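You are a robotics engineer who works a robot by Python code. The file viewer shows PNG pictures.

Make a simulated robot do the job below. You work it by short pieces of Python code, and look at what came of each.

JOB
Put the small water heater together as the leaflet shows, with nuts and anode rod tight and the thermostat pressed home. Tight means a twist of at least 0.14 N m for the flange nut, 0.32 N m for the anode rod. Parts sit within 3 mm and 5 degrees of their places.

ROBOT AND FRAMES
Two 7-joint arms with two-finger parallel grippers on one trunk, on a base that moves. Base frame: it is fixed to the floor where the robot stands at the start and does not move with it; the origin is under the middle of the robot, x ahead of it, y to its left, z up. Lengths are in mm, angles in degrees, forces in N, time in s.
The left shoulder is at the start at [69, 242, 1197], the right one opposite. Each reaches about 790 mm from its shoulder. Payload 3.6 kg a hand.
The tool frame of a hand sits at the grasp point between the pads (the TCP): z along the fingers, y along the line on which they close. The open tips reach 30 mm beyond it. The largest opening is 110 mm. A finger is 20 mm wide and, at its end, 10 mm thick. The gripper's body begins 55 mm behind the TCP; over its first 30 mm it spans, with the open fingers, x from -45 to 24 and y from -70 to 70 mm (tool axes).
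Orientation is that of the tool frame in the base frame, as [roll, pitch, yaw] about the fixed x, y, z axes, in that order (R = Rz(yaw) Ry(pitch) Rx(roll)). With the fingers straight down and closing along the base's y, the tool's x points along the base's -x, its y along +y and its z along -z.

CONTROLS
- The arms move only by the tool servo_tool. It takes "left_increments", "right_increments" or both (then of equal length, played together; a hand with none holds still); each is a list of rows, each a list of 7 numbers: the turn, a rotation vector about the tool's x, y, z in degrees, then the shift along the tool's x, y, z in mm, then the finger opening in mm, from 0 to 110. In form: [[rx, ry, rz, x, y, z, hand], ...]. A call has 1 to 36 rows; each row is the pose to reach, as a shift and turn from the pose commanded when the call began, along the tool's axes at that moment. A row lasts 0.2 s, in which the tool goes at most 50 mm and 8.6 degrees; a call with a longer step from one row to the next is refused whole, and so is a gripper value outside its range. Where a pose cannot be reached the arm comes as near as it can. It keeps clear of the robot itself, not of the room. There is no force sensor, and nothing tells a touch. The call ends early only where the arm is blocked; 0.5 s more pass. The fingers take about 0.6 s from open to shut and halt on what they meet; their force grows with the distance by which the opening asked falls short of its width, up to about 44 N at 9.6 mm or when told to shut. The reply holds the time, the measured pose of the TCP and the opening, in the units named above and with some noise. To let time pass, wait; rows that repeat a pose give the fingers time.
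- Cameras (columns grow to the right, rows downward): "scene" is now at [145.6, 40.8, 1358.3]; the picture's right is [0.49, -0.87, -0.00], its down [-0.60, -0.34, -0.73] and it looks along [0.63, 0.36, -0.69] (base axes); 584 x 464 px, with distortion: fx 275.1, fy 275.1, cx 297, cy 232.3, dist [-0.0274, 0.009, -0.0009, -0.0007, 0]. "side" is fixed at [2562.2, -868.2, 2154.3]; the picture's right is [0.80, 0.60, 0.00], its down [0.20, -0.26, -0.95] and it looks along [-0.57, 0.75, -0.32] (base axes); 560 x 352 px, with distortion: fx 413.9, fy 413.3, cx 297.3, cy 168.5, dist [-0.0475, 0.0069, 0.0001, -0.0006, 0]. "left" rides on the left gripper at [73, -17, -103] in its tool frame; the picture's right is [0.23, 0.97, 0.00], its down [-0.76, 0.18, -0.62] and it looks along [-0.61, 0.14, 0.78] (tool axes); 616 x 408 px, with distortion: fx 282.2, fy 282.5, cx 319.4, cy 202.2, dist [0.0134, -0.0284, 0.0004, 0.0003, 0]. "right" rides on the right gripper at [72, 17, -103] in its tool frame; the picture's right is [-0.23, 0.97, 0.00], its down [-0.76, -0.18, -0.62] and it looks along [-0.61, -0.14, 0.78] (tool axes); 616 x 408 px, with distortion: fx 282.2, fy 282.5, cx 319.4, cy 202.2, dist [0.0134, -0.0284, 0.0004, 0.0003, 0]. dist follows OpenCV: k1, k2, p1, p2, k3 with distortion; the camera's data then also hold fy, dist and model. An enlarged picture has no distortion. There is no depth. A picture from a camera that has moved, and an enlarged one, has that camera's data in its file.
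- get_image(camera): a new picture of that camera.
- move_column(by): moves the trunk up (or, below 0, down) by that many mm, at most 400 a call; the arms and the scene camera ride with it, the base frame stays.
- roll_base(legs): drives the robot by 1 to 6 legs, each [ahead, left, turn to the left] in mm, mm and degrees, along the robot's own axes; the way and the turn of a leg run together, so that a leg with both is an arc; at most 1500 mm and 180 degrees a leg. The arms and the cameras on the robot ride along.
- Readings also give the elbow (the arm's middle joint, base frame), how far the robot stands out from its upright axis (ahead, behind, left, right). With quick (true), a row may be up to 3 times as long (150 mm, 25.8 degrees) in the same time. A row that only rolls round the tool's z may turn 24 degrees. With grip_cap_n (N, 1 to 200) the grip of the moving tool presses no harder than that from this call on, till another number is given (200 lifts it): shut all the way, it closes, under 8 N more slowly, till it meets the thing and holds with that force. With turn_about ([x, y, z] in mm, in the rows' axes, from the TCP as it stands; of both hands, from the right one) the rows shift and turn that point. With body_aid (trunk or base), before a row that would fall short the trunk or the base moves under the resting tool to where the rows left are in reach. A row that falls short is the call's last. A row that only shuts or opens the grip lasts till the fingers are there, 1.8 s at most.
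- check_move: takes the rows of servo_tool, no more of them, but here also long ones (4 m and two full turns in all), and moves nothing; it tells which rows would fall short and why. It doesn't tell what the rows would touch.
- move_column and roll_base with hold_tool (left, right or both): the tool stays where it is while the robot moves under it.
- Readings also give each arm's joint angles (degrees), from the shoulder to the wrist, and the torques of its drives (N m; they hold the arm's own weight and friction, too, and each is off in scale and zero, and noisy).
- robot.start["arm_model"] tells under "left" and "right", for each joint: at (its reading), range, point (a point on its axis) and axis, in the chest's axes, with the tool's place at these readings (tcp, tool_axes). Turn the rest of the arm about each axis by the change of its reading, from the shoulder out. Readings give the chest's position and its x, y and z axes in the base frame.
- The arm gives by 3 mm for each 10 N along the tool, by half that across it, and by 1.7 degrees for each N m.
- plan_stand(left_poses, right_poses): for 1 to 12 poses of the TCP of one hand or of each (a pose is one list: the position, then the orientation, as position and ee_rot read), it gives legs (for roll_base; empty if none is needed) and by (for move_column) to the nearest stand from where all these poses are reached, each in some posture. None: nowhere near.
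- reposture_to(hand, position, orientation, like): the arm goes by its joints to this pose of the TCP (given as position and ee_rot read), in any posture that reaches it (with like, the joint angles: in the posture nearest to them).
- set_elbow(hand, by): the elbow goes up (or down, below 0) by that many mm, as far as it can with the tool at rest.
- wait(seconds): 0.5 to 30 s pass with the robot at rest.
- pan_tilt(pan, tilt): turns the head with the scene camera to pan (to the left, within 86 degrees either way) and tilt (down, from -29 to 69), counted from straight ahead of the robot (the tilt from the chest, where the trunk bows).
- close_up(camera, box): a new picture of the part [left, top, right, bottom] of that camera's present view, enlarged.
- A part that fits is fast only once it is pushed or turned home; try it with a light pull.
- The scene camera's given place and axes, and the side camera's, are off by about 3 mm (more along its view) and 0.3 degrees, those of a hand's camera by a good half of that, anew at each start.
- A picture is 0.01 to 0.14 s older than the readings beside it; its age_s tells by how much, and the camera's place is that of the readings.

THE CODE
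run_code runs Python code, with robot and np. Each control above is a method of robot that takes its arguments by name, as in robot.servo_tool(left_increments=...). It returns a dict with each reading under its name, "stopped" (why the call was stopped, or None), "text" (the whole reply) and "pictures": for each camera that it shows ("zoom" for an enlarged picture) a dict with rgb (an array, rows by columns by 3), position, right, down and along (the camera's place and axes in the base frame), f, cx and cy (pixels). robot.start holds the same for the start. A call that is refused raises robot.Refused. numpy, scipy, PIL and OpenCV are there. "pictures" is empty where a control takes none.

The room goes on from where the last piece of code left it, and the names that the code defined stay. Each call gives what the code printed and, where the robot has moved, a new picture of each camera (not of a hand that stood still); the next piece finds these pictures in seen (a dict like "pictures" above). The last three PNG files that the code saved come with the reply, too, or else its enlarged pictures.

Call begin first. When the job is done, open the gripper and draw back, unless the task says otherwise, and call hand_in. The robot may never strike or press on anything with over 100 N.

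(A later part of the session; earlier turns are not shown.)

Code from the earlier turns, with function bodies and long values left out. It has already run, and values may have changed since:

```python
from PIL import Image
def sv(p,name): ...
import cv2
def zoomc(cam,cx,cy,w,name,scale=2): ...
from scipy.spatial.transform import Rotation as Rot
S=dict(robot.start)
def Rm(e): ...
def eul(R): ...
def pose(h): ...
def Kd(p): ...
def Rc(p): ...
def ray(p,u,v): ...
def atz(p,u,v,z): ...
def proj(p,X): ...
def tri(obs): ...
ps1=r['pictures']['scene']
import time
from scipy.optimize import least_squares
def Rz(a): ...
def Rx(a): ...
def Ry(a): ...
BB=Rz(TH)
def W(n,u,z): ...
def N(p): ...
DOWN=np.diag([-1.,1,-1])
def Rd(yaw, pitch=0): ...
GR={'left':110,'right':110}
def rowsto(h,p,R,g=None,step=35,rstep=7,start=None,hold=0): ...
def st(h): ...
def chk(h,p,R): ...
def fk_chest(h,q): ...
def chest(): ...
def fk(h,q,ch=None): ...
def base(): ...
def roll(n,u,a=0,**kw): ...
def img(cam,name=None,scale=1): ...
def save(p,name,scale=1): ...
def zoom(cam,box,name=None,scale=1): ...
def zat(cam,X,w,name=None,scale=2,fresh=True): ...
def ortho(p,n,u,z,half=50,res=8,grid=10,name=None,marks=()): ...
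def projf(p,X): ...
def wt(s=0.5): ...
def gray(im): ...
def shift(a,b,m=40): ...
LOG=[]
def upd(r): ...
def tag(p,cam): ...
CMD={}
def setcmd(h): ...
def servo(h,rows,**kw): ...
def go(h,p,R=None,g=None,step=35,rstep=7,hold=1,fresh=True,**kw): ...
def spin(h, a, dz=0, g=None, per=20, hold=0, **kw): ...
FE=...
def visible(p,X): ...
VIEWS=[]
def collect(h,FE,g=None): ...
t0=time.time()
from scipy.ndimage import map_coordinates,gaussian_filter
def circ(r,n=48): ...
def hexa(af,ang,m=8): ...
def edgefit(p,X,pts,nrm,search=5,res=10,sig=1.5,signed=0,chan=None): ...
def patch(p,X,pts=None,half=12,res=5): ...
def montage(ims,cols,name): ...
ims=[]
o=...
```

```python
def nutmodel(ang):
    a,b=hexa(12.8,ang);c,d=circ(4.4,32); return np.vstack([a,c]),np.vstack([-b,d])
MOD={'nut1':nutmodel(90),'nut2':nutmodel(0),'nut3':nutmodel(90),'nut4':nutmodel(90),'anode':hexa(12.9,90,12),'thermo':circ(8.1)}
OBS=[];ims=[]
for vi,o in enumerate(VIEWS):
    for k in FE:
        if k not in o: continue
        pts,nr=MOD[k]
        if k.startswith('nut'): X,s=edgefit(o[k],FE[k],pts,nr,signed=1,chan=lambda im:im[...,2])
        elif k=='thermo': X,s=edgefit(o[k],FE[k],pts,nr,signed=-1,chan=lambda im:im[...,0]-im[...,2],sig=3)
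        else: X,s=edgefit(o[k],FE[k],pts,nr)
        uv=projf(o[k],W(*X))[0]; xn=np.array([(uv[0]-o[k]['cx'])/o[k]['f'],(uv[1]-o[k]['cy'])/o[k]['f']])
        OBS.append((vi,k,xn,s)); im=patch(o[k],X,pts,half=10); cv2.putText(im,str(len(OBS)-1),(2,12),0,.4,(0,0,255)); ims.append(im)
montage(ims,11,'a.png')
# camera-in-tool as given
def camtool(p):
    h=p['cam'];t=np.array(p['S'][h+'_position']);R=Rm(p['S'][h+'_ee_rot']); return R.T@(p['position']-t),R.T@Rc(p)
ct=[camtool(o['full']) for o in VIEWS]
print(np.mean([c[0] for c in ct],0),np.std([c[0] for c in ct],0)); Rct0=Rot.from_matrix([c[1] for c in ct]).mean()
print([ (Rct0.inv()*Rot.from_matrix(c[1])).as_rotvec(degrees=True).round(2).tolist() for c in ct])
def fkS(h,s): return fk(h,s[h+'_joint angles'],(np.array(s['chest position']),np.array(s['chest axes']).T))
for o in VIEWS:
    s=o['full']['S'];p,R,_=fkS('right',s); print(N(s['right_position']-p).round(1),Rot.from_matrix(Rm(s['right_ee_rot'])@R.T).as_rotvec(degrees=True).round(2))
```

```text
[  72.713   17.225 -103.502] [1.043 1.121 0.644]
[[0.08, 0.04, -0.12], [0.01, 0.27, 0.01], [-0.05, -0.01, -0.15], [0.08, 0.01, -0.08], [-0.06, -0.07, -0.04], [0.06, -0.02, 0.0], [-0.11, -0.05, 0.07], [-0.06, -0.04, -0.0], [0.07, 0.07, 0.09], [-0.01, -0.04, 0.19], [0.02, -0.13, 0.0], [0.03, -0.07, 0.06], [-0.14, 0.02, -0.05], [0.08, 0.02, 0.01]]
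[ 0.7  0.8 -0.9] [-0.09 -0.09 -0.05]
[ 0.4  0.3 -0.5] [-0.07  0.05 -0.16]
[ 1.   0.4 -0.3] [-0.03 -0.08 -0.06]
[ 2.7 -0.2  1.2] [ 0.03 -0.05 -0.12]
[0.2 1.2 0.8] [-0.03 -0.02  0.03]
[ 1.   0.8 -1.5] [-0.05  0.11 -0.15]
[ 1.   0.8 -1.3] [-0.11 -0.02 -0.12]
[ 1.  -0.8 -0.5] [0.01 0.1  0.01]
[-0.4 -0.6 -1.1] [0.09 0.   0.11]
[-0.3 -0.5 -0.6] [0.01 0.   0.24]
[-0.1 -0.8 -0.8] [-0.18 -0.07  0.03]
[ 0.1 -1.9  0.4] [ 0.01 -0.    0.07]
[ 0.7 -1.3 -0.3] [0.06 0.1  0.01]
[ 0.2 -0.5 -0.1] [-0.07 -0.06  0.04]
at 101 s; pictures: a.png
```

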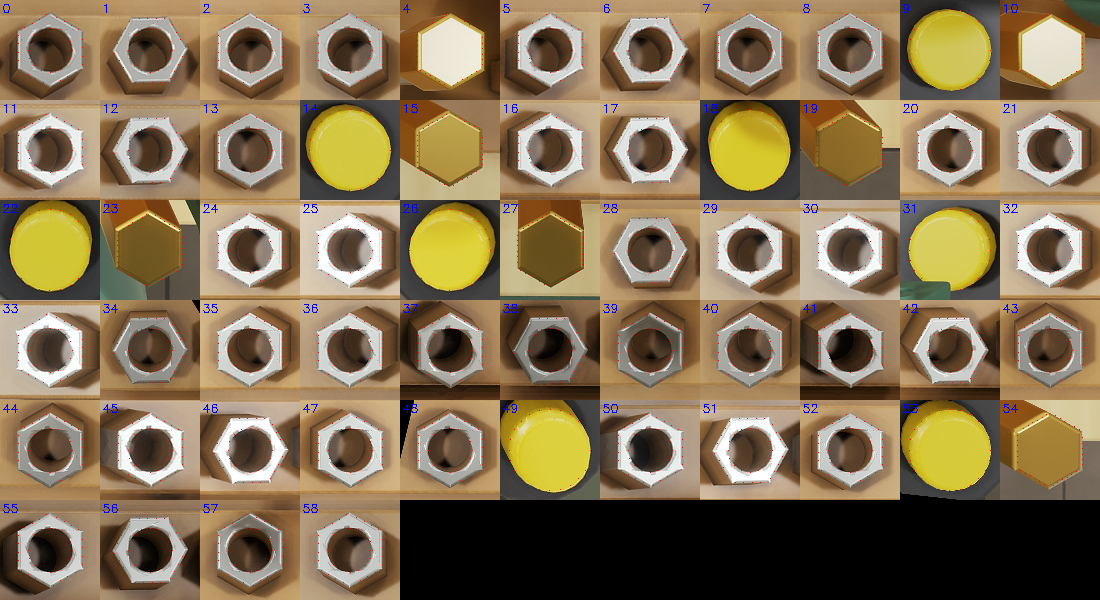

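```python
keys=['nut1','nut2','nut3','nut4','anode']
ob=[o for o in OBS if o[1] in keys]
FKV=[fkS('right',o['full']['S'])[:2] for o in VIEWS]
tc0=np.mean([c[0] for c in ct],0);Rc0=Rct0.as_matrix()
def rv(a): return Rot.from_rotvec(a,degrees=True).as_matrix()
def res(x):
    tc=tc0+x[:3];Rcc=Rc0@rv(x[3:6]);P=x[6:21].reshape(5,3);D=x[21:21+84].reshape(14,6);G=x[105:117].reshape(2,6)
    r=[]
    for vi,k,xn,s in ob:
        p,R=FKV[vi];g=G[vi//7];p=p+D[vi,:3]+g[:3];R=rv(D[vi,3:]+g[3:])@R
        Xc=(R@Rcc).T@(W(*(np.array(FE[k])+P[keys.index(k)]))-(p+R@tc))
        r+=list((Xc[:2]/Xc[2]-xn)*Xc[2]/0.1)
    r+=list((D/np.array([.3,.3,.3,.05,.05,.05])).ravel())+list((G/np.array([.7,.7,.7,.05,.05,.05])).ravel())+list(x[:3]/2)+list(x[3:6]/.25)
    return np.array(r)
sol=least_squares(res,np.zeros(117),loss='soft_l1');x=sol.x
cov=np.linalg.inv(sol.jac.T@sol.jac);sd=np.sqrt(np.diag(cov))
print('cam',tc0+x[:3],x[:6],sd[:6]);print('pts',np.array([FE[k] for k in keys])+x[6:21].reshape(5,3),sd[6:21])
print('rms',np.std(res(x)[:2*len(ob)])*.1);print(x[21:105].reshape(14,6).round(2));print(x[105:])
CAM={'right':(tc0+x[:3],Rc0@rv(x[3:6]))}
for i,k in enumerate(keys): FE[k]=np.array(FE[k])+x[6+3*i:9+3*i]
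```

```text
cam [  73.369   16.389 -103.42 ] [ 0.656 -0.836  0.082 -0.1   -0.005 -0.043] [0.864 0.44  2.002 0.076 0.159 0.196]
pts [[680.874 -24.318 825.11 ]
 [681.074  -5.38  825.028]
 [680.997  75.799 825.097]
 [681.025 125.885 825.039]
 [575.939 -24.006 931.295]] [0.669 1.149 3.476 0.629 1.    3.473 0.574 0.783 3.471 0.643 1.077 3.475 1.19  1.222 2.63 ]
rms 0.048995337047379885
[[-0.12 -0.53  0.11 -0.02 -0.01  0.  ]
 [-0.28  0.23  0.98  0.05  0.01  0.  ]
 [ 0.51 -0.47 -0.09 -0.03  0.01  0.01]
 [ 0.77 -0.1   0.04 -0.01 -0.03  0.  ]
 [ 0.04  0.55  0.09  0.04 -0.    0.01]
 [-0.67  0.54 -0.93 -0.01  0.03 -0.02]
 [ 0.05 -0.02 -0.13 -0.   -0.   -0.04]
 [ 0.23 -0.15 -0.04 -0.01 -0.01 -0.01]
 [ 0.06  0.15  0.21  0.01 -0.    0.  ]
 [-0.33 -0.03 -0.11  0.01  0.01  0.04]
 [-0.   -0.24 -0.17 -0.01 -0.   -0.03]
 [ 0.44 -0.02  0.09 -0.   -0.01  0.  ]
 [-0.29  0.16 -0.15  0.01  0.01 -0.  ]
 [-0.1   0.    0.14 -0.01  0.    0.03]]
[ 0.187  0.586  0.16  -0.003  0.    -0.024 -0.187 -0.586 -0.16   0.006 -0.002  0.027]
at 101 s; pictures: none, as the robot has not moved
```

```python
def toolcam(p):
    q=dict(p);t,R=CAM[p['cam']];q['position']=t;q['right'],q['down'],q['along']=R.T;return q
def ztool(h,X,w,name=None,scale=1):
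    p=toolcam(img(h));u,v=projf(p,np.array(X,float))[0];hh=w*408/616
    return zoom(h,[u-w/2,v-hh/2,u+w/2,v+hh/2],name,scale)
def overlay(p,lines,name=None,scale=2,col=(255,0,0)):
    im=cv2.resize(np.array(p['rgb']).astype('uint8'),None,fx=scale,fy=scale,interpolation=cv2.INTER_CUBIC)
    for L in lines:
        uv=(projf(p,np.array(L,float))+.5)*scale-.5
        cv2.polylines(im,[(uv*16).round().astype('int32')],False,col,1,cv2.LINE_AA,4)
    if name: Image.fromarray(im).save(name)
    return im
def fing(g): return [[(10,s*g/2,0),(10,s*g/2,30),(-10,s*g/2,30),(-10,s*g/2,0)] for s in(1,-1)]+[[(10,s*g/2,30),(10,s*(g/2+10),30),(10,s*(g/2+10),20)] for s in (1,-1)]
ims=[];FV=[]
for s in (1,-1):
    z=ztool('right',(0,s*55,22),103);FV.append(z);ims.append(overlay(toolcam(z),fing(S['right_finger_gap']),scale=1))
montage(ims,2,'a.png')
servo('right',[[0,0,0,0,0,0,20]]*4);wt()
z=ztool('right',(0,0,15),130);FV.append(z);overlay(toolcam(z),fing(S['right_finger_gap']),'b.png');print(S['right_finger_gap'])
```

```text
20.3
at 103 s; pictures: scene, right, side, a.png, b.png
```

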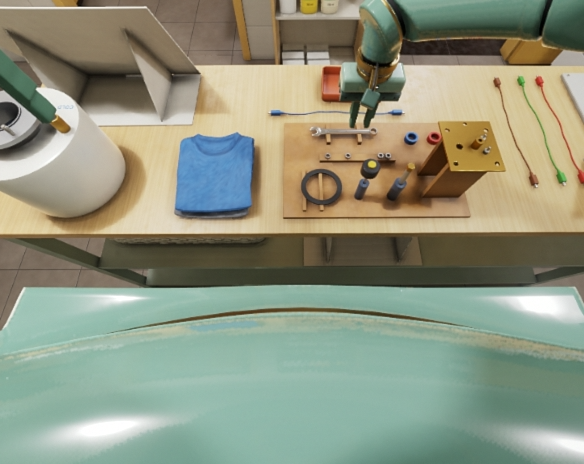

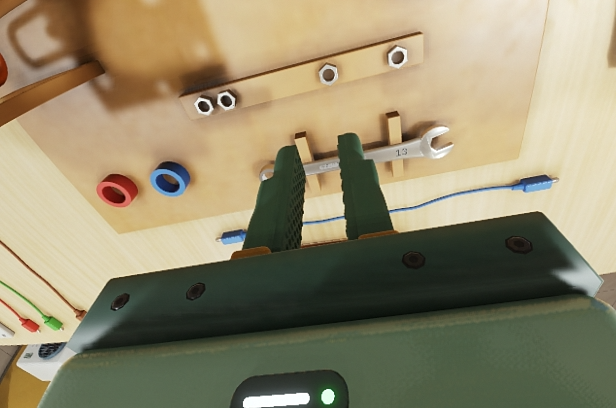

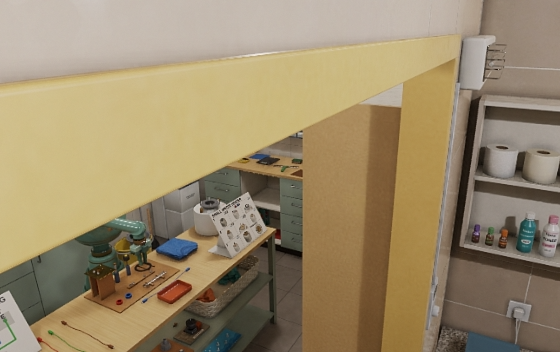

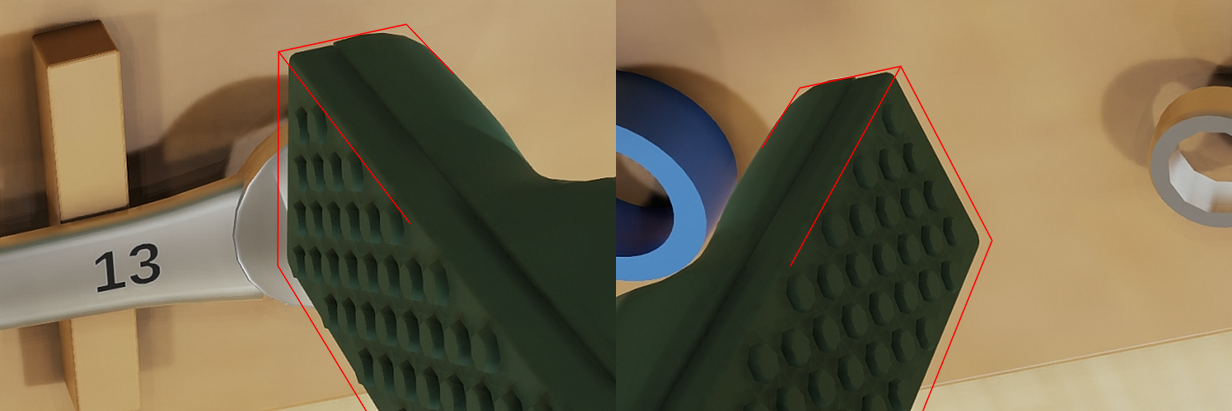

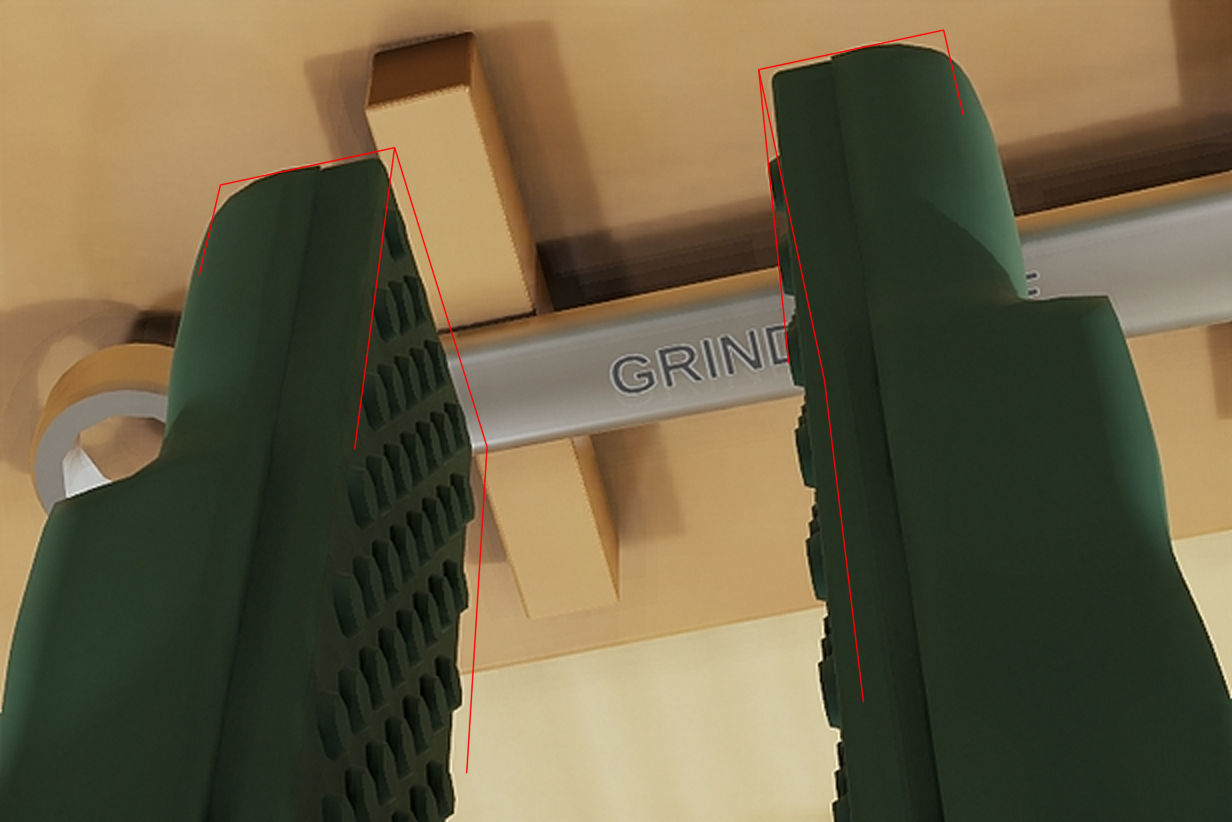

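```python
def rawpose(h): return np.array(S[h+'_position'],float),Rm(S[h+'_ee_rot'])
def pose(h):
    p,R,_=fkS(h,S); U,_,Vt=np.linalg.svd(R); return p,U@Vt
def recam(p):
    h=p['cam']
    if h in CAM:
        t,R,_=fkS(h,p['S']); U,_,Vt=np.linalg.svd(R);R=U@Vt; p['tool']=(t,R); p['position']=t+R@CAM[h][0]; p['right'],p['down'],p['along']=(R@CAM[h][1]).T
    return p
def tag(p,cam):
    p=dict(p); p['cam']=cam; p['S']=dict(S); return recam(p)
def st(h):
    p,R=pose(h); Rb=BB.T@R@DOWN; e=eul(Rb)
    print(h,'bench',N(p).round(1),'tilt,yaw',e.round(2),'gap',S[h+'_finger_gap'],'q',S[h+'_joint angles'],'tau',S[h+'_joint torques'])
go('right',W(690,40,1070),Rd(0),g=110)
roll(150,20)
go('right',W(620,-140,1060),Rd(0)); wt(); st('right')
H1=zat('right',W(606,-140,955),230,'a.png',1.5)
go('right',W(606,-140,1060),Rd(-90)); wt(); st('right')
H2=zat('right',W(606,-140,955),230,'b.png',1.5)
```

```text
base [153.2  23.8   0. ]
right bench [ 619.1 -139.6 1060.8] tilt,yaw [ 0.06  0.02 -0.09] gap 110.1 q [114.2, 34.2, -116.9, 102.1, -101.9, 85.0, -142.3] tau [10.72, -0.79, 9.41, -2.05, 0.07, 0.06, -0.12]
right bench [ 606.1 -139.7 1060.6] tilt,yaw [  0.03  -0.1  -90.05] gap 110.1 q [110.0, 37.0, -110.7, 105.5, -108.3, 90.5, -51.3] tau [10.73, -0.58, 9.68, -1.32, 0.04, 0.06, -0.16]
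at 112 s; pictures: scene, right, left, side, a.png, b.png
```

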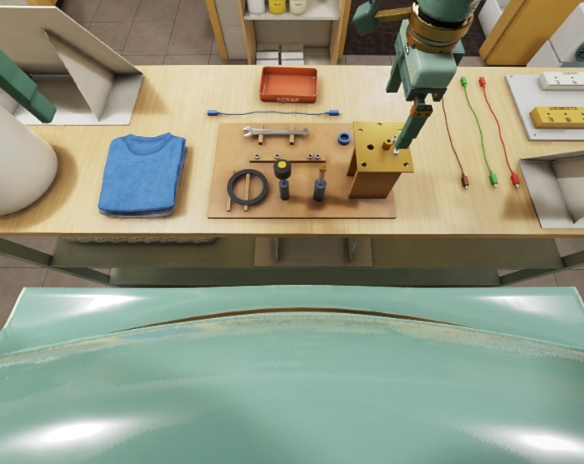

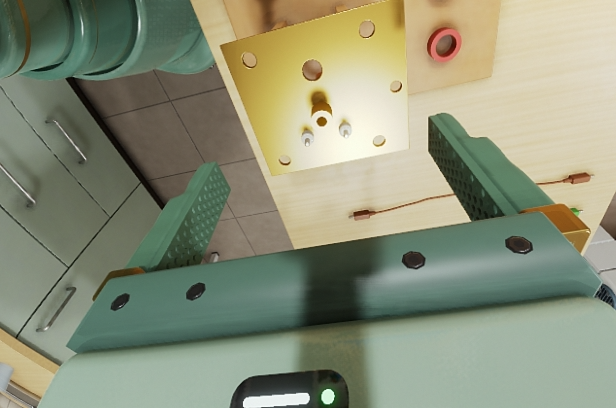

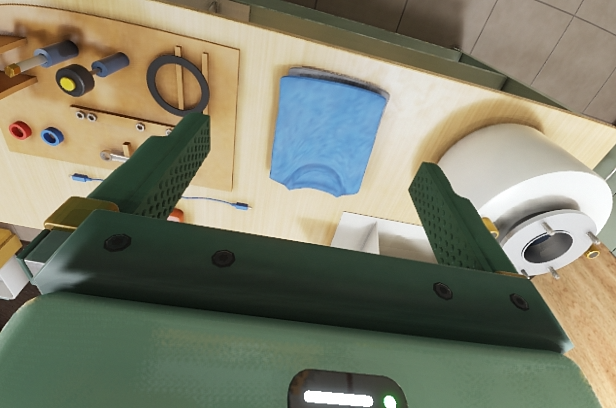

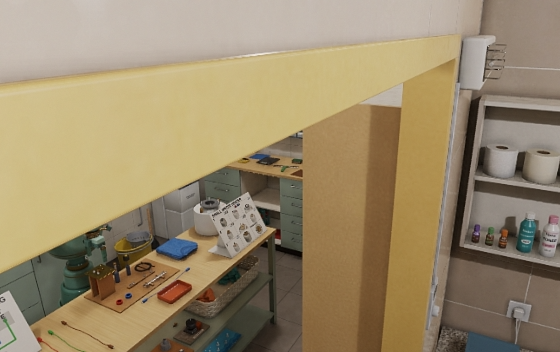

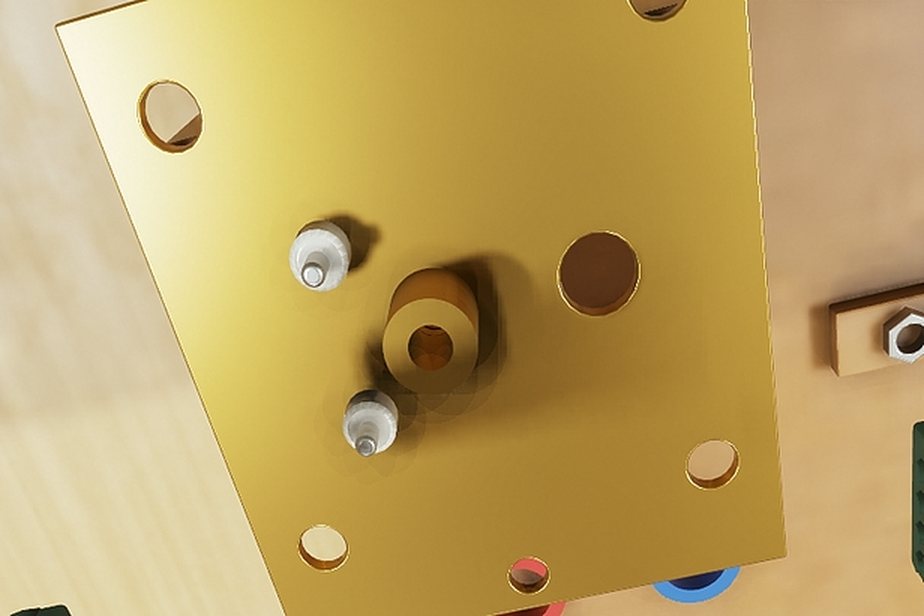

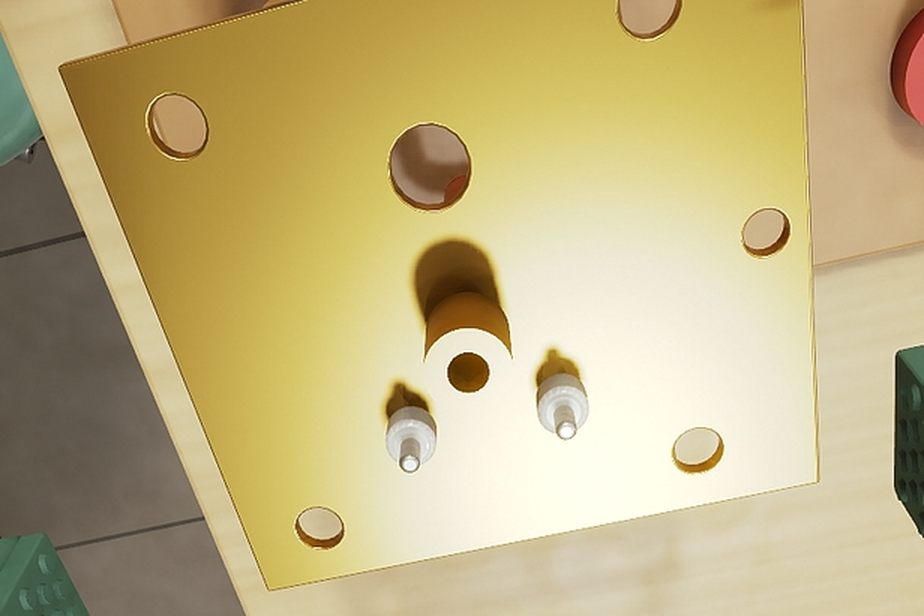

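```python
def T(obs,sc=1):
    X,e=tri([(p,(u+.5)/sc-.5,(v+.5)/sc-.5) for p,u,v in obs]); return N(X).round(1),e.round(2)
HP={'h_nr':((169.5,115.5),(319.5,527)),'h_fr':((323,547),(697,449)),'h_fl':((712,463),(648,8)),'pin':((528,575),(765,231)),'anode':((599,273),(429.5,167)),'well':((430.5,347),(468,372)),'t1':((313,275),(409,464)),'t2':((365,448),(567,431)),'c_nr':((56,27),(269,590))}
for k,(a,b) in HP.items(): print(k,T([(H1,*a),(H2,*b)],1.5))
ortho(H2,606,-140,954,half=58,res=7,name='a.png')
zat('side',W(606,-140,890),60,'b.png',1.5)
zat('left',W(606,-140,890),130,'c.png',1.5);
```

```text
h_nr (array([ 565.6, -179.5,  952.8]), array([0.1, 0.1]))
h_fr (array([ 645.8, -179.3,  953.4]), array([0.08, 0.08]))
h_fl (array([645.5, -99.6, 954.7]), array([0.27, 0.27]))
pin (array([ 662. , -139.4,  953.2]), array([0.12, 0.12]))
anode (array([ 605.9, -115.1,  953.2]), array([0.04, 0.04]))
well (array([ 605.8, -145.3,  971.7]), array([0.04, 0.04]))
t1 (array([ 590.7, -161.2,  969.8]), array([0.06, 0.06]))
t2 (array([ 621. , -161.4,  969.8]), array([0.12, 0.12]))
c_nr (array([ 550.1, -191.8,  953.7]), array([0.11, 0.11]))
at 112 s; pictures: a.png, b.png, c.png
```

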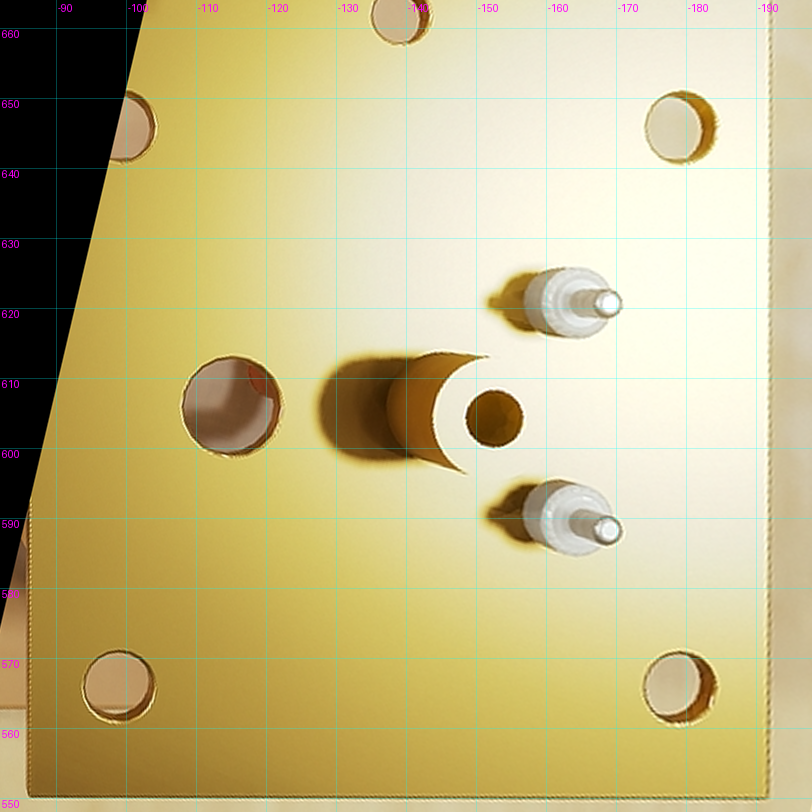

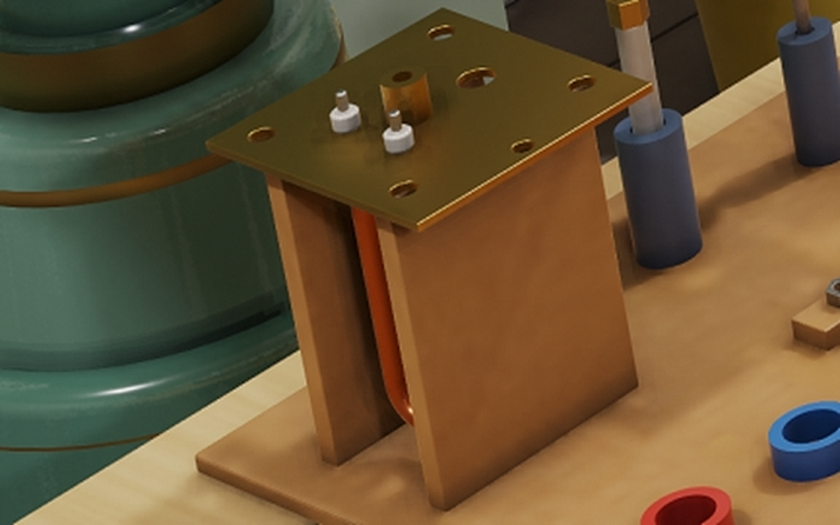

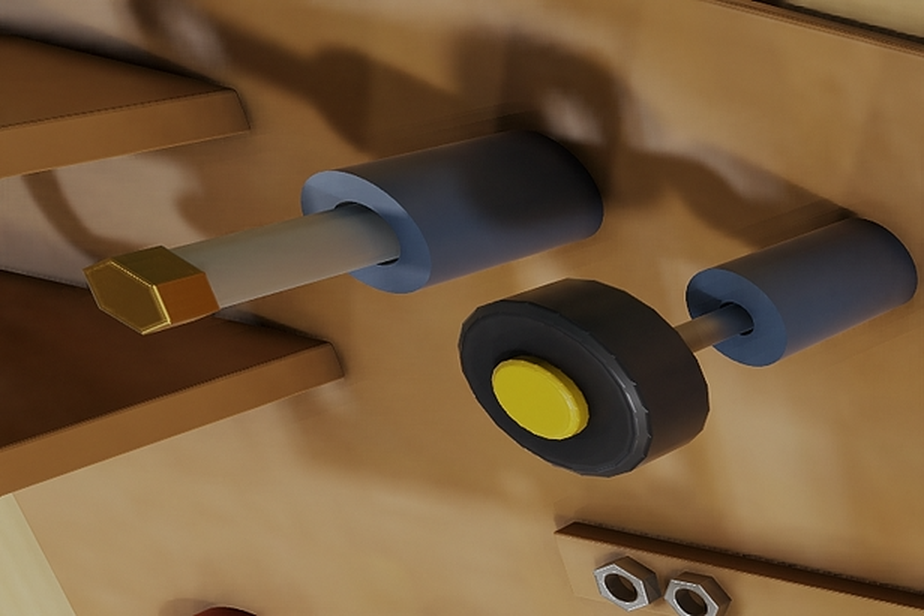

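```python
sd_=seen['side']
print('bucket rim',N(atz(sd_,133,242,300)),N(atz(sd_,133,242,250)),'softener',N(atz(sd_,170,236,0)))
print('cab',N(atz(ps1,70,283,0)),N(atz(ps1,200,218,0)))
go('right',W(700,-110,1070),Rd(-90))
go('right',W(730,-105,1030),Rd(-90)); wt(); st('right')
G1=zat('right',W(740,-115,820),130)
go('right',W(730,-105,1030),Rd(-180)); wt(); st('right')
G2=zat('right',W(740,-115,820),130)
montage([ortho(G,740,-115,820,half=(25,48),res=8) for G in (G1,G2)],1,'a.png')
```

```text
bucket rim [-487.764  984.387  300.   ] [-564.767 1046.206  250.   ] softener [-694.017 1640.435    0.   ]
cab [-258.883 1840.942    0.   ] [ 682.225 1945.402    0.   ]
right bench [ 730.5 -104.8 1029.9] tilt,yaw [ -0.21   0.35 -90.01] gap 110.1 q [101.4, 17.0, -110.5, 63.7, -102.5, 90.7, -72.9] tau [13.4, -0.01, 8.41, -1.6, 0.03, 0.03, -0.14]
right bench [ 729.4 -105.3 1028.5] tilt,yaw [  -0.06   -0.2  -179.7 ] gap 110.1 q [99.1, 17.8, -106.1, 64.1, -107.9, 93.8, 16.4] tau [13.69, -0.41, 8.31, -1.49, -0.01, 0.04, -0.18]
at 118 s; pictures: scene, right, side, a.png
```

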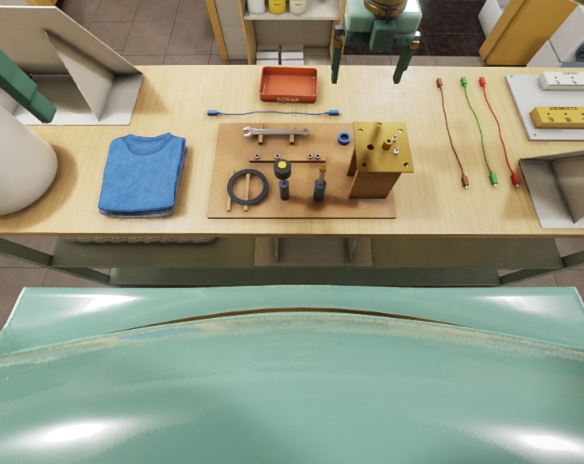

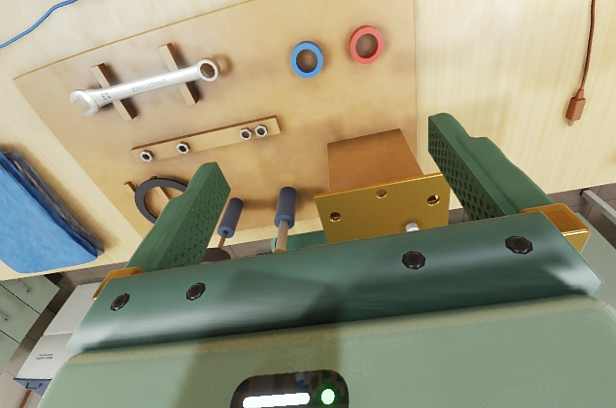

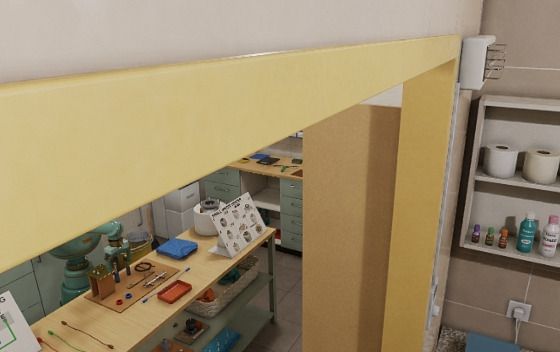

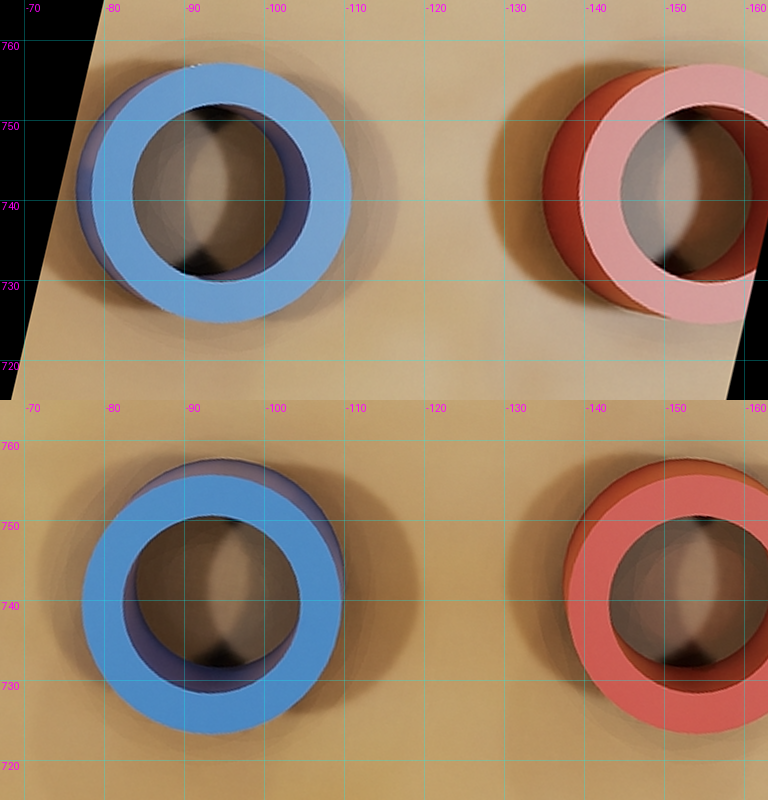

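```python
def TO(obs):  # obs: (picture, apparent bench point)
    X,e=tri([(p,*projf(p,W(*q))[0]) for p,q in obs]); return N(X).round(1),e.round(2)
print('blue',TO([(G1,(740.9,-94.6,820)),(G2,(739.5,-93.5,820))]))
print('red',TO([(G1,(740.8,-155.6,820)),(G2,(739.5,-154.2,820))]))
go('right',W(600,-150,1110),Rd(-90))
upd(robot.move_column(by=100))
st('right');st('left')
upd(robot.pan_tilt(pan=0,tilt=55))
roll(150,900)
st('right');st('left')
```

```text
blue (array([740.8, -93.8, 824.9]), array([0.29, 0.29]))
red (array([ 740.8, -153.5,  825.5]), array([0.17, 0.17]))
right bench [ 599.3 -149.2 1208.1] tilt,yaw [  0.49  -0.1  -90.34] gap 110.1 q [110.7, 37.9, -107.0, 102.7, -107.3, 98.0, -57.7] tau [11.12, -0.64, 10.01, -2.46, 0.06, 0.11, -0.11]
left bench [ 479.8  350.9 1290.9] tilt,yaw [-0.03  0.02  0.28] gap 109.8 q [111.9, 73.4, -86.7, 124.4, 156.3, -132.5, 102.3] tau [9.3, -5.24, 6.4, -0.97, 0.17, 0.02, -0.04]
base [145.  909.9   0. ]
right bench [ 594.4  736.7 1209.3] tilt,yaw [  0.57  -0.15 -90.3 ] gap 110.1 q [110.8, 37.8, -107.0, 102.6, -107.3, 98.1, -57.8] tau [10.91, -0.29, 9.88, -1.98, -0.02, 0.04, -0.12]
left bench [ 474.7 1236.5 1292.1] tilt,yaw [0.04 0.01 0.22] gap 109.8 q [112.0, 73.3, -86.7, 124.3, 156.5, -132.7, 102.4] tau [9.21, -5.28, 6.74, -0.7, 0.03, 0.0, -0.01]
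at 130 s; pictures: scene, right, left, side
```

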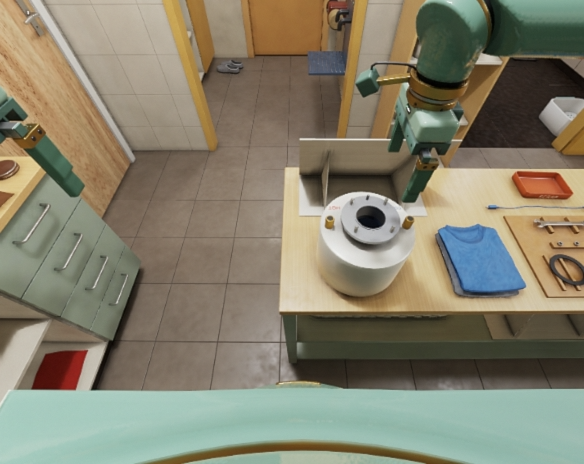

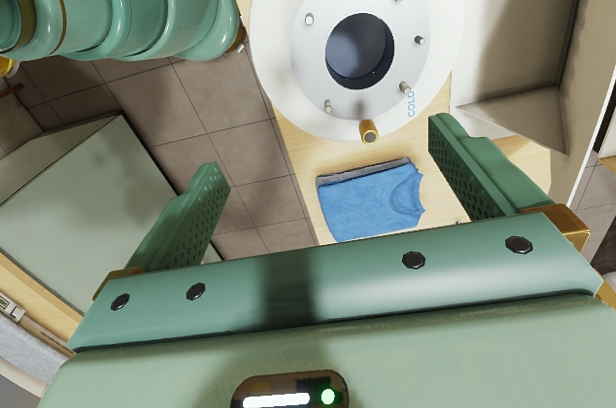

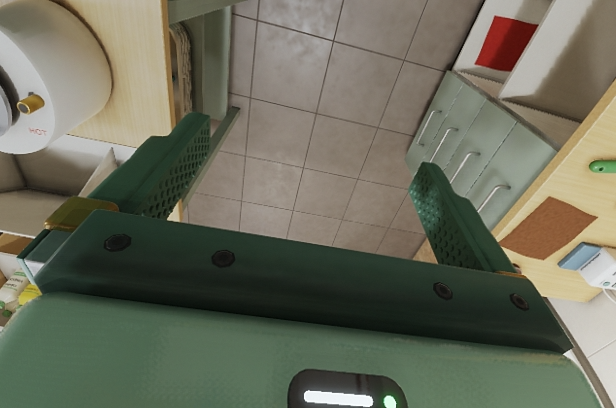

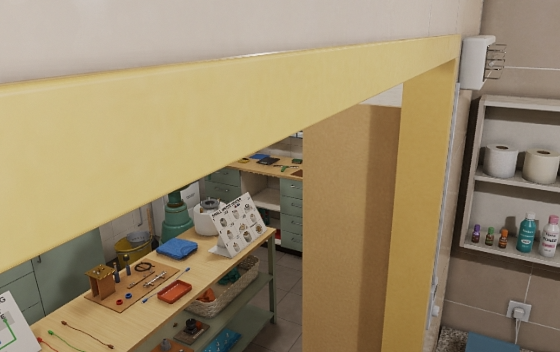

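```python
TV=[]
for yaw,(n,u) in [(0,(610,754)),(-90,(638,782)),(-180,(666,754)),(-270,(638,726))]:
    go('right',W(n,u,1150),Rd(yaw)); wt(); st('right')
    f=img('right'); z=zat('right',W(638,754,1010),260,fresh=False); TV.append((f,z))
montage([ortho(z,638,754,1008,half=(75,75),res=3.6) for f,z in TV],2,'a.png')
```

```text
right bench [ 610.   753.9 1149.7] tilt,yaw [ 0.17  0.09 -0.12] gap 110.1 q [107.1, 32.2, -113.8, 97.5, -104.2, 86.8, -144.1] tau [11.76, -0.43, 9.44, -1.53, 0.03, 0.06, -0.15]
right bench [ 638.2  782.4 1150.1] tilt,yaw [ -0.    -0.11 -89.68] gap 110.1 q [101.7, 26.3, -107.2, 87.7, -108.5, 92.8, -58.8] tau [12.27, 0.26, 9.61, -1.16, 0.03, 0.01, -0.17]
right bench [ 665.3  754.9 1150.4] tilt,yaw [ -0.21  -0.08 179.86] gap 110.1 q [96.9, 28.2, -100.7, 81.1, -114.6, 98.8, 22.1] tau [12.58, 0.05, 9.82, -0.51, 0.03, 0.05, -0.12]
right bench [ 636.6  724.6 1150.1] tilt,yaw [ 0.03  0.31 90.05] gap 110.1 q [90.8, 36.4, -91.2, 91.3, -125.4, 107.1, 110.9] tau [12.21, -0.12, 10.42, 0.3, 0.03, 0.05, -0.17]
at 145 s; pictures: scene, right, side, a.png
```

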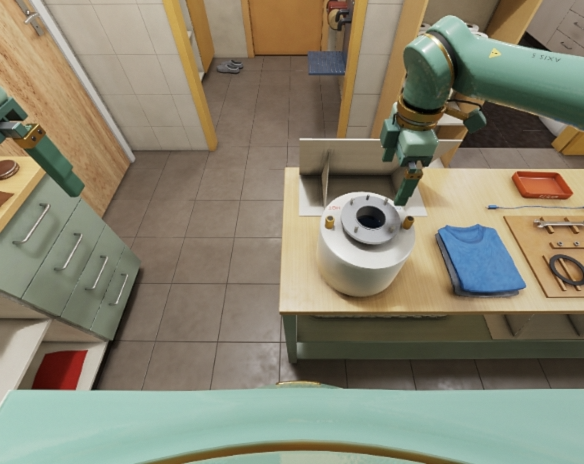

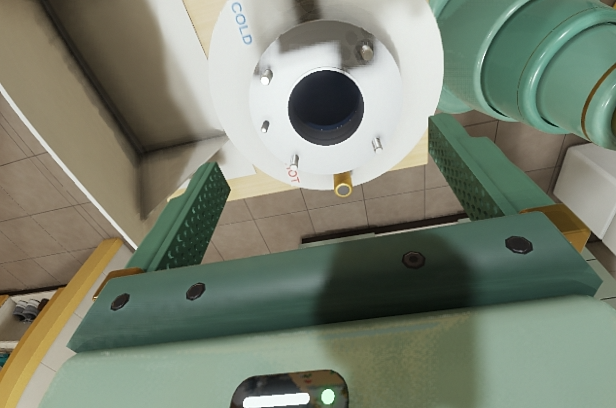

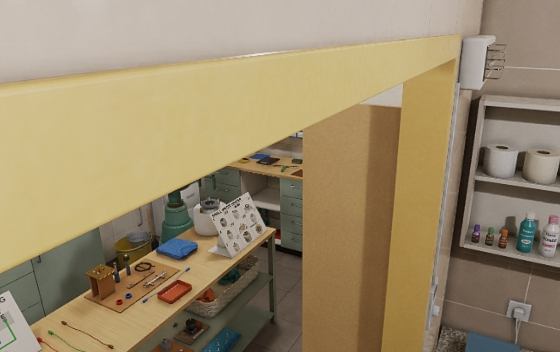

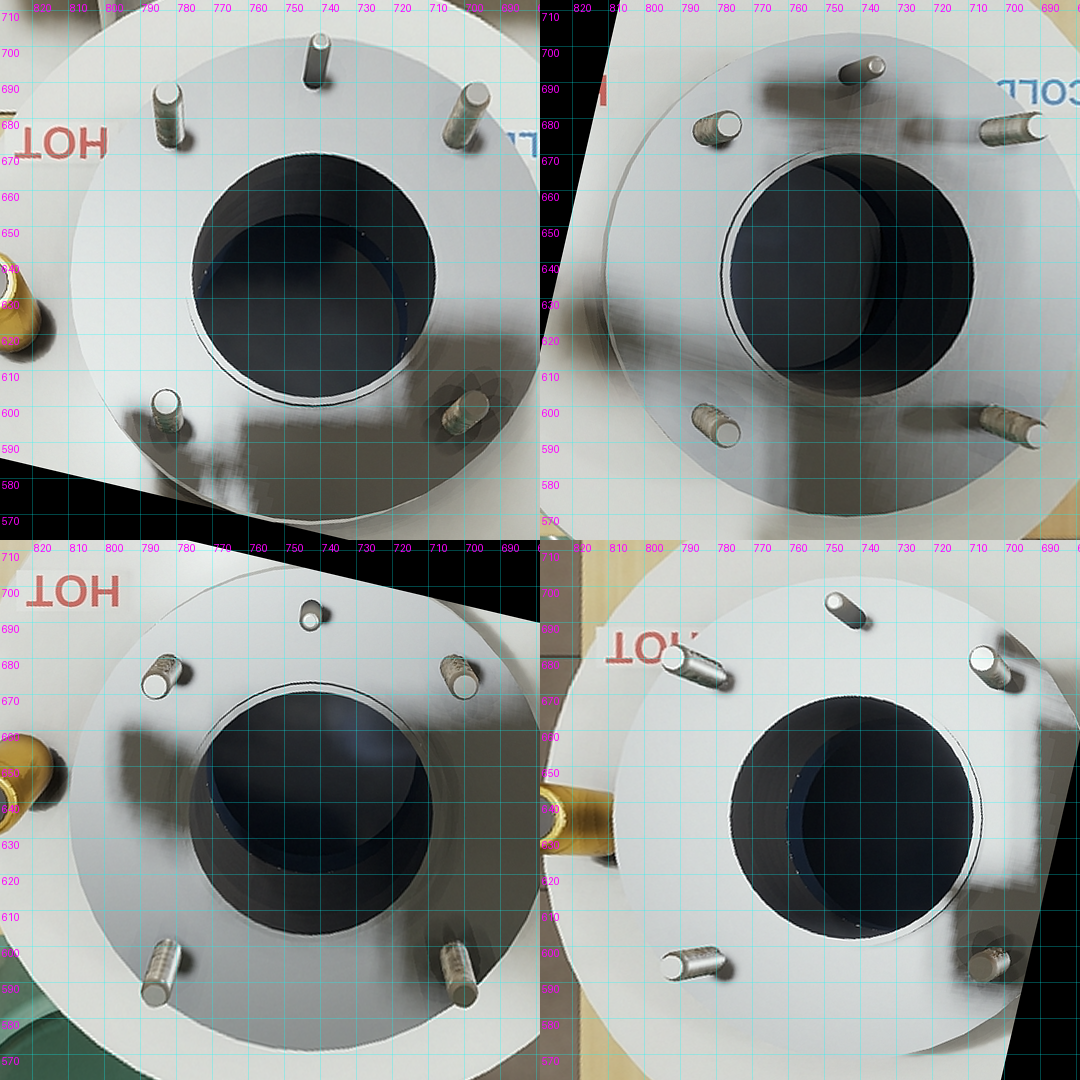

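```python
def op(k,x,y): return (638+75-((y-540*(k//2))+.5)/3.6,754+75-((x-540*(k%2))+.5)/3.6,1008)
TP={'fl':[(167,95),(728,125),(154,686),(673,657)],'fr':[(475,95),(1033,125),(464,686),(982,658)],'nl':[(166,402),(728,434),(154,994),(673,967)],'nr':[(474,403),(1033,435),(464,995),(982,968)],'pin':[(320,42),(876,66),(310,621),(833,601)],
'mouth':[(313.5,275),(851.5,275),(312,813),(851.5,818)]}
TK={}
for k,L in TP.items():
    X,e=TO([(TV[i][1],op(i,*L[i])) for i in range(4)]); TK[k]=X; print(k,X,e)
ims=[]
for c in [(637,827),(637,657)]:
    for f,z in TV: ims.append(ortho(f,c[0],c[1],1003,half=25,res=5))
montage(ims,4,'a.png')
```

```text
fl [ 676.5  782.2 1024.7] [0.61 0.17 0.68 0.27]
fr [ 676.5  702.3 1024. ] [0.6  0.27 0.18 0.37]
nl [ 596.6  782.3 1024.8] [0.43 0.2  0.72 0.57]
nr [ 596.2  702.4 1024.2] [0.57 0.31 0.26 0.51]
pin [ 692.4  742.1 1021.1] [0.53 0.16 0.65 0.56]
mouth [ 636.4  742.1 1007.6] [0.45 0.08 0.47 0.78]
at 145 s; pictures: a.png
```

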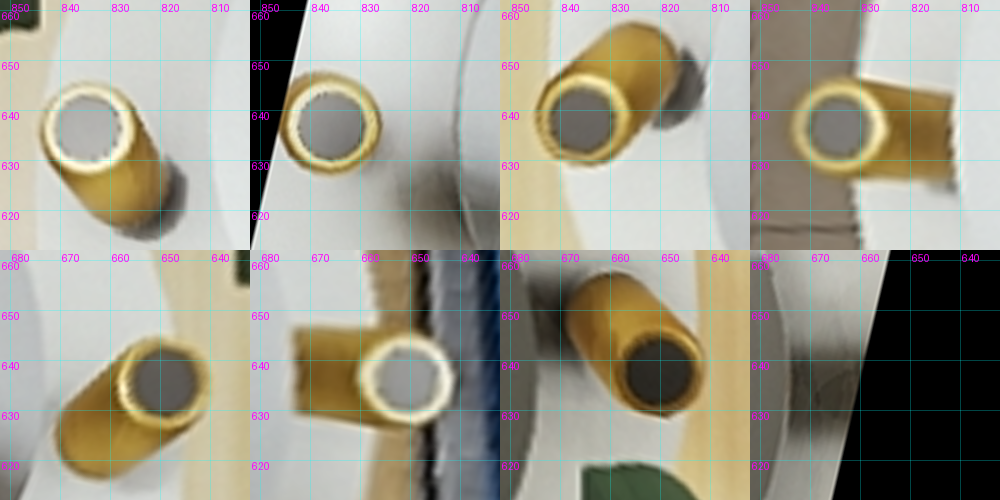

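```python
def op2(c,k,x,y,row): return (c[0]+25-((y-250*row)+.5)/5,c[1]+25-((x-250*k)+.5)/5,1003)
TK['hot'],e=TO([(TV[i][0],op2((637,827),i,*xy,0)) for i,xy in enumerate([(89,127),(331,124),(583,119),(839,126)])]);print(TK['hot'],e)
TK['cold'],e=TO([(TV[i][0],op2((637,657),i,*xy,1)) for i,xy in enumerate([(163,384),(406,380),(659,373)])]);print(TK['cold'],e)
def trunk(z):
    d=z-S['chest position'][2]
    if abs(d)>5:
        r=upd(robot.move_column(by=float(d)))
        if r['stopped']: print('STOPPED',r['stopped'])
go('right',W(620,726,1220),Rd(180))
roll(150,120)
trunk(1190); st('right'); st('left'); print(S['chest position'])
go('right',W(741,-94,1040),Rd(180),g=48); st('right')
chk('right',W(741,-94,840),Rd(180));
```

```text
[ 637.1  835.4 1001.1] [0.82 0.21 0.66 0.31]
[ 636.   648.7 1000.5] [0.52 0.25 0.57]
base [154.5 102.1   0.2]
right bench [ 627.8  -75.5 1053.4] tilt,yaw [  0.1    0.26 179.89] gap 110.1 q [110.3, 41.6, -95.8, 105.4, -116.1, 109.2, 28.5] tau [10.41, -0.83, 9.79, -1.5, -0.08, -0.04, -0.14]
left bench [ 481.4  433.8 1124.5] tilt,yaw [-0.01 -0.11  0.14] gap 109.8 q [118.3, 78.1, -83.8, 131.7, 161.0, -134.7, 106.9] tau [7.15, -4.33, 5.73, -0.9, -0.05, 0.11, -0.08]
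[182.4, 140.8, 1192.0]
go: off by [-0.7 -0.9 -2.8] 
right bench [ 740.3  -94.9 1037.2] tilt,yaw [  0.17  -0.11 179.86] gap 47.8 q [108.0, 29.9, -99.7, 72.5, -114.6, 107.0, 8.0] tau [12.84, 0.12, 9.11, -1.19, -0.03, -0.03, -0.1]
every row is in reach
at 158 s; pictures: scene, right, left, side
```

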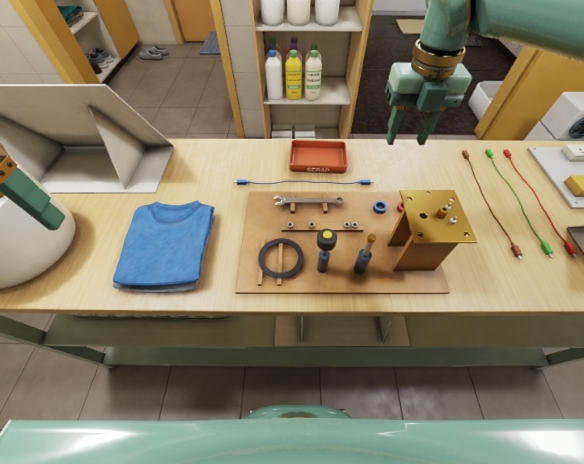

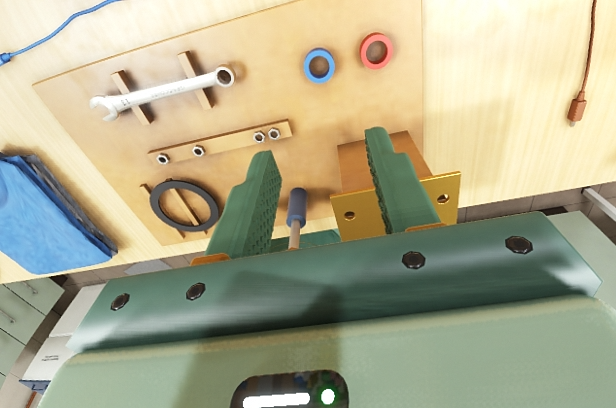

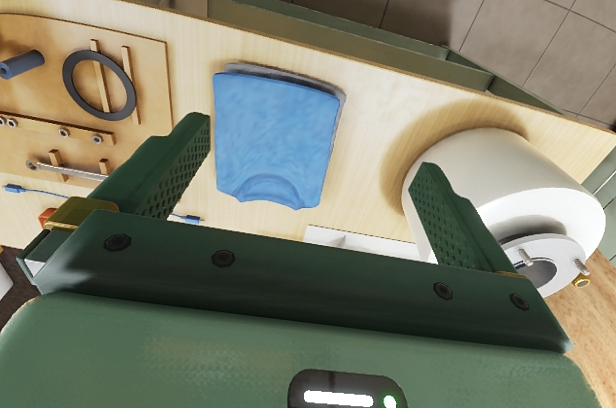

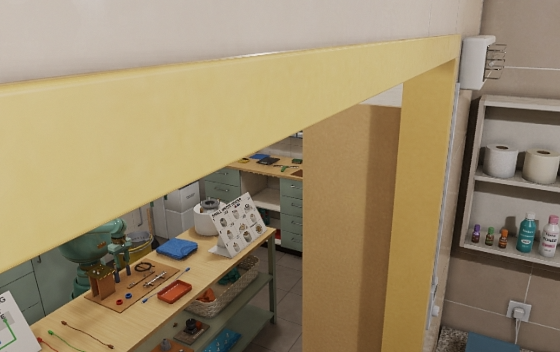

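```python
def fine(h,p,R=None,tol=.45,n=5):
    if R is None: R=pose(h)[1]
    for i in range(n):
        p1,R1=pose(h); e=p-p1; a=Rot.from_matrix(R1.T@R).as_rotvec(degrees=True)
        if np.linalg.norm(e)<tol and np.linalg.norm(a)<.25: break
        k=1 if np.linalg.norm(e)>1.5 else .8
        if np.linalg.norm(a)<.15: a=a*0
        servo(h,[[*(a*k),*(R1.T@e*k),GR[h]]]*2)
    return N(pose(h)[0]-p)
def ringmodel():
    a,b=circ(16);c,d=circ(11); return np.vstack([a,c]),np.vstack([b,d])
go('right',W(741,-94,930),Rd(180));wt();st('right')
z=zat('right',W(741,-94,825),120); X,s=edgefit(z,(740.8,-93.8,825),*ringmodel()); print(X,s)
ortho(z,741,-94,825,half=25,res=10,name='a.png',marks=[(X[0],X[1],16),(X[0],X[1],11)])
zat('side',W(700,-94,920),70,'b.png',1.5);
```

```text
right bench [740.5 -93.8 930.7] tilt,yaw [  -0.3    -0.29 -179.76] gap 47.8 q [95.9, 29.3, -99.3, 71.0, -116.8, 95.2, 12.9] tau [13.09, 0.56, 9.09, -0.07, 0.0, 0.04, -0.14]
[741.65 -95.25 825.  ] 4.174117110878776
at 160 s; pictures: scene, right, side, a.png, b.png
```

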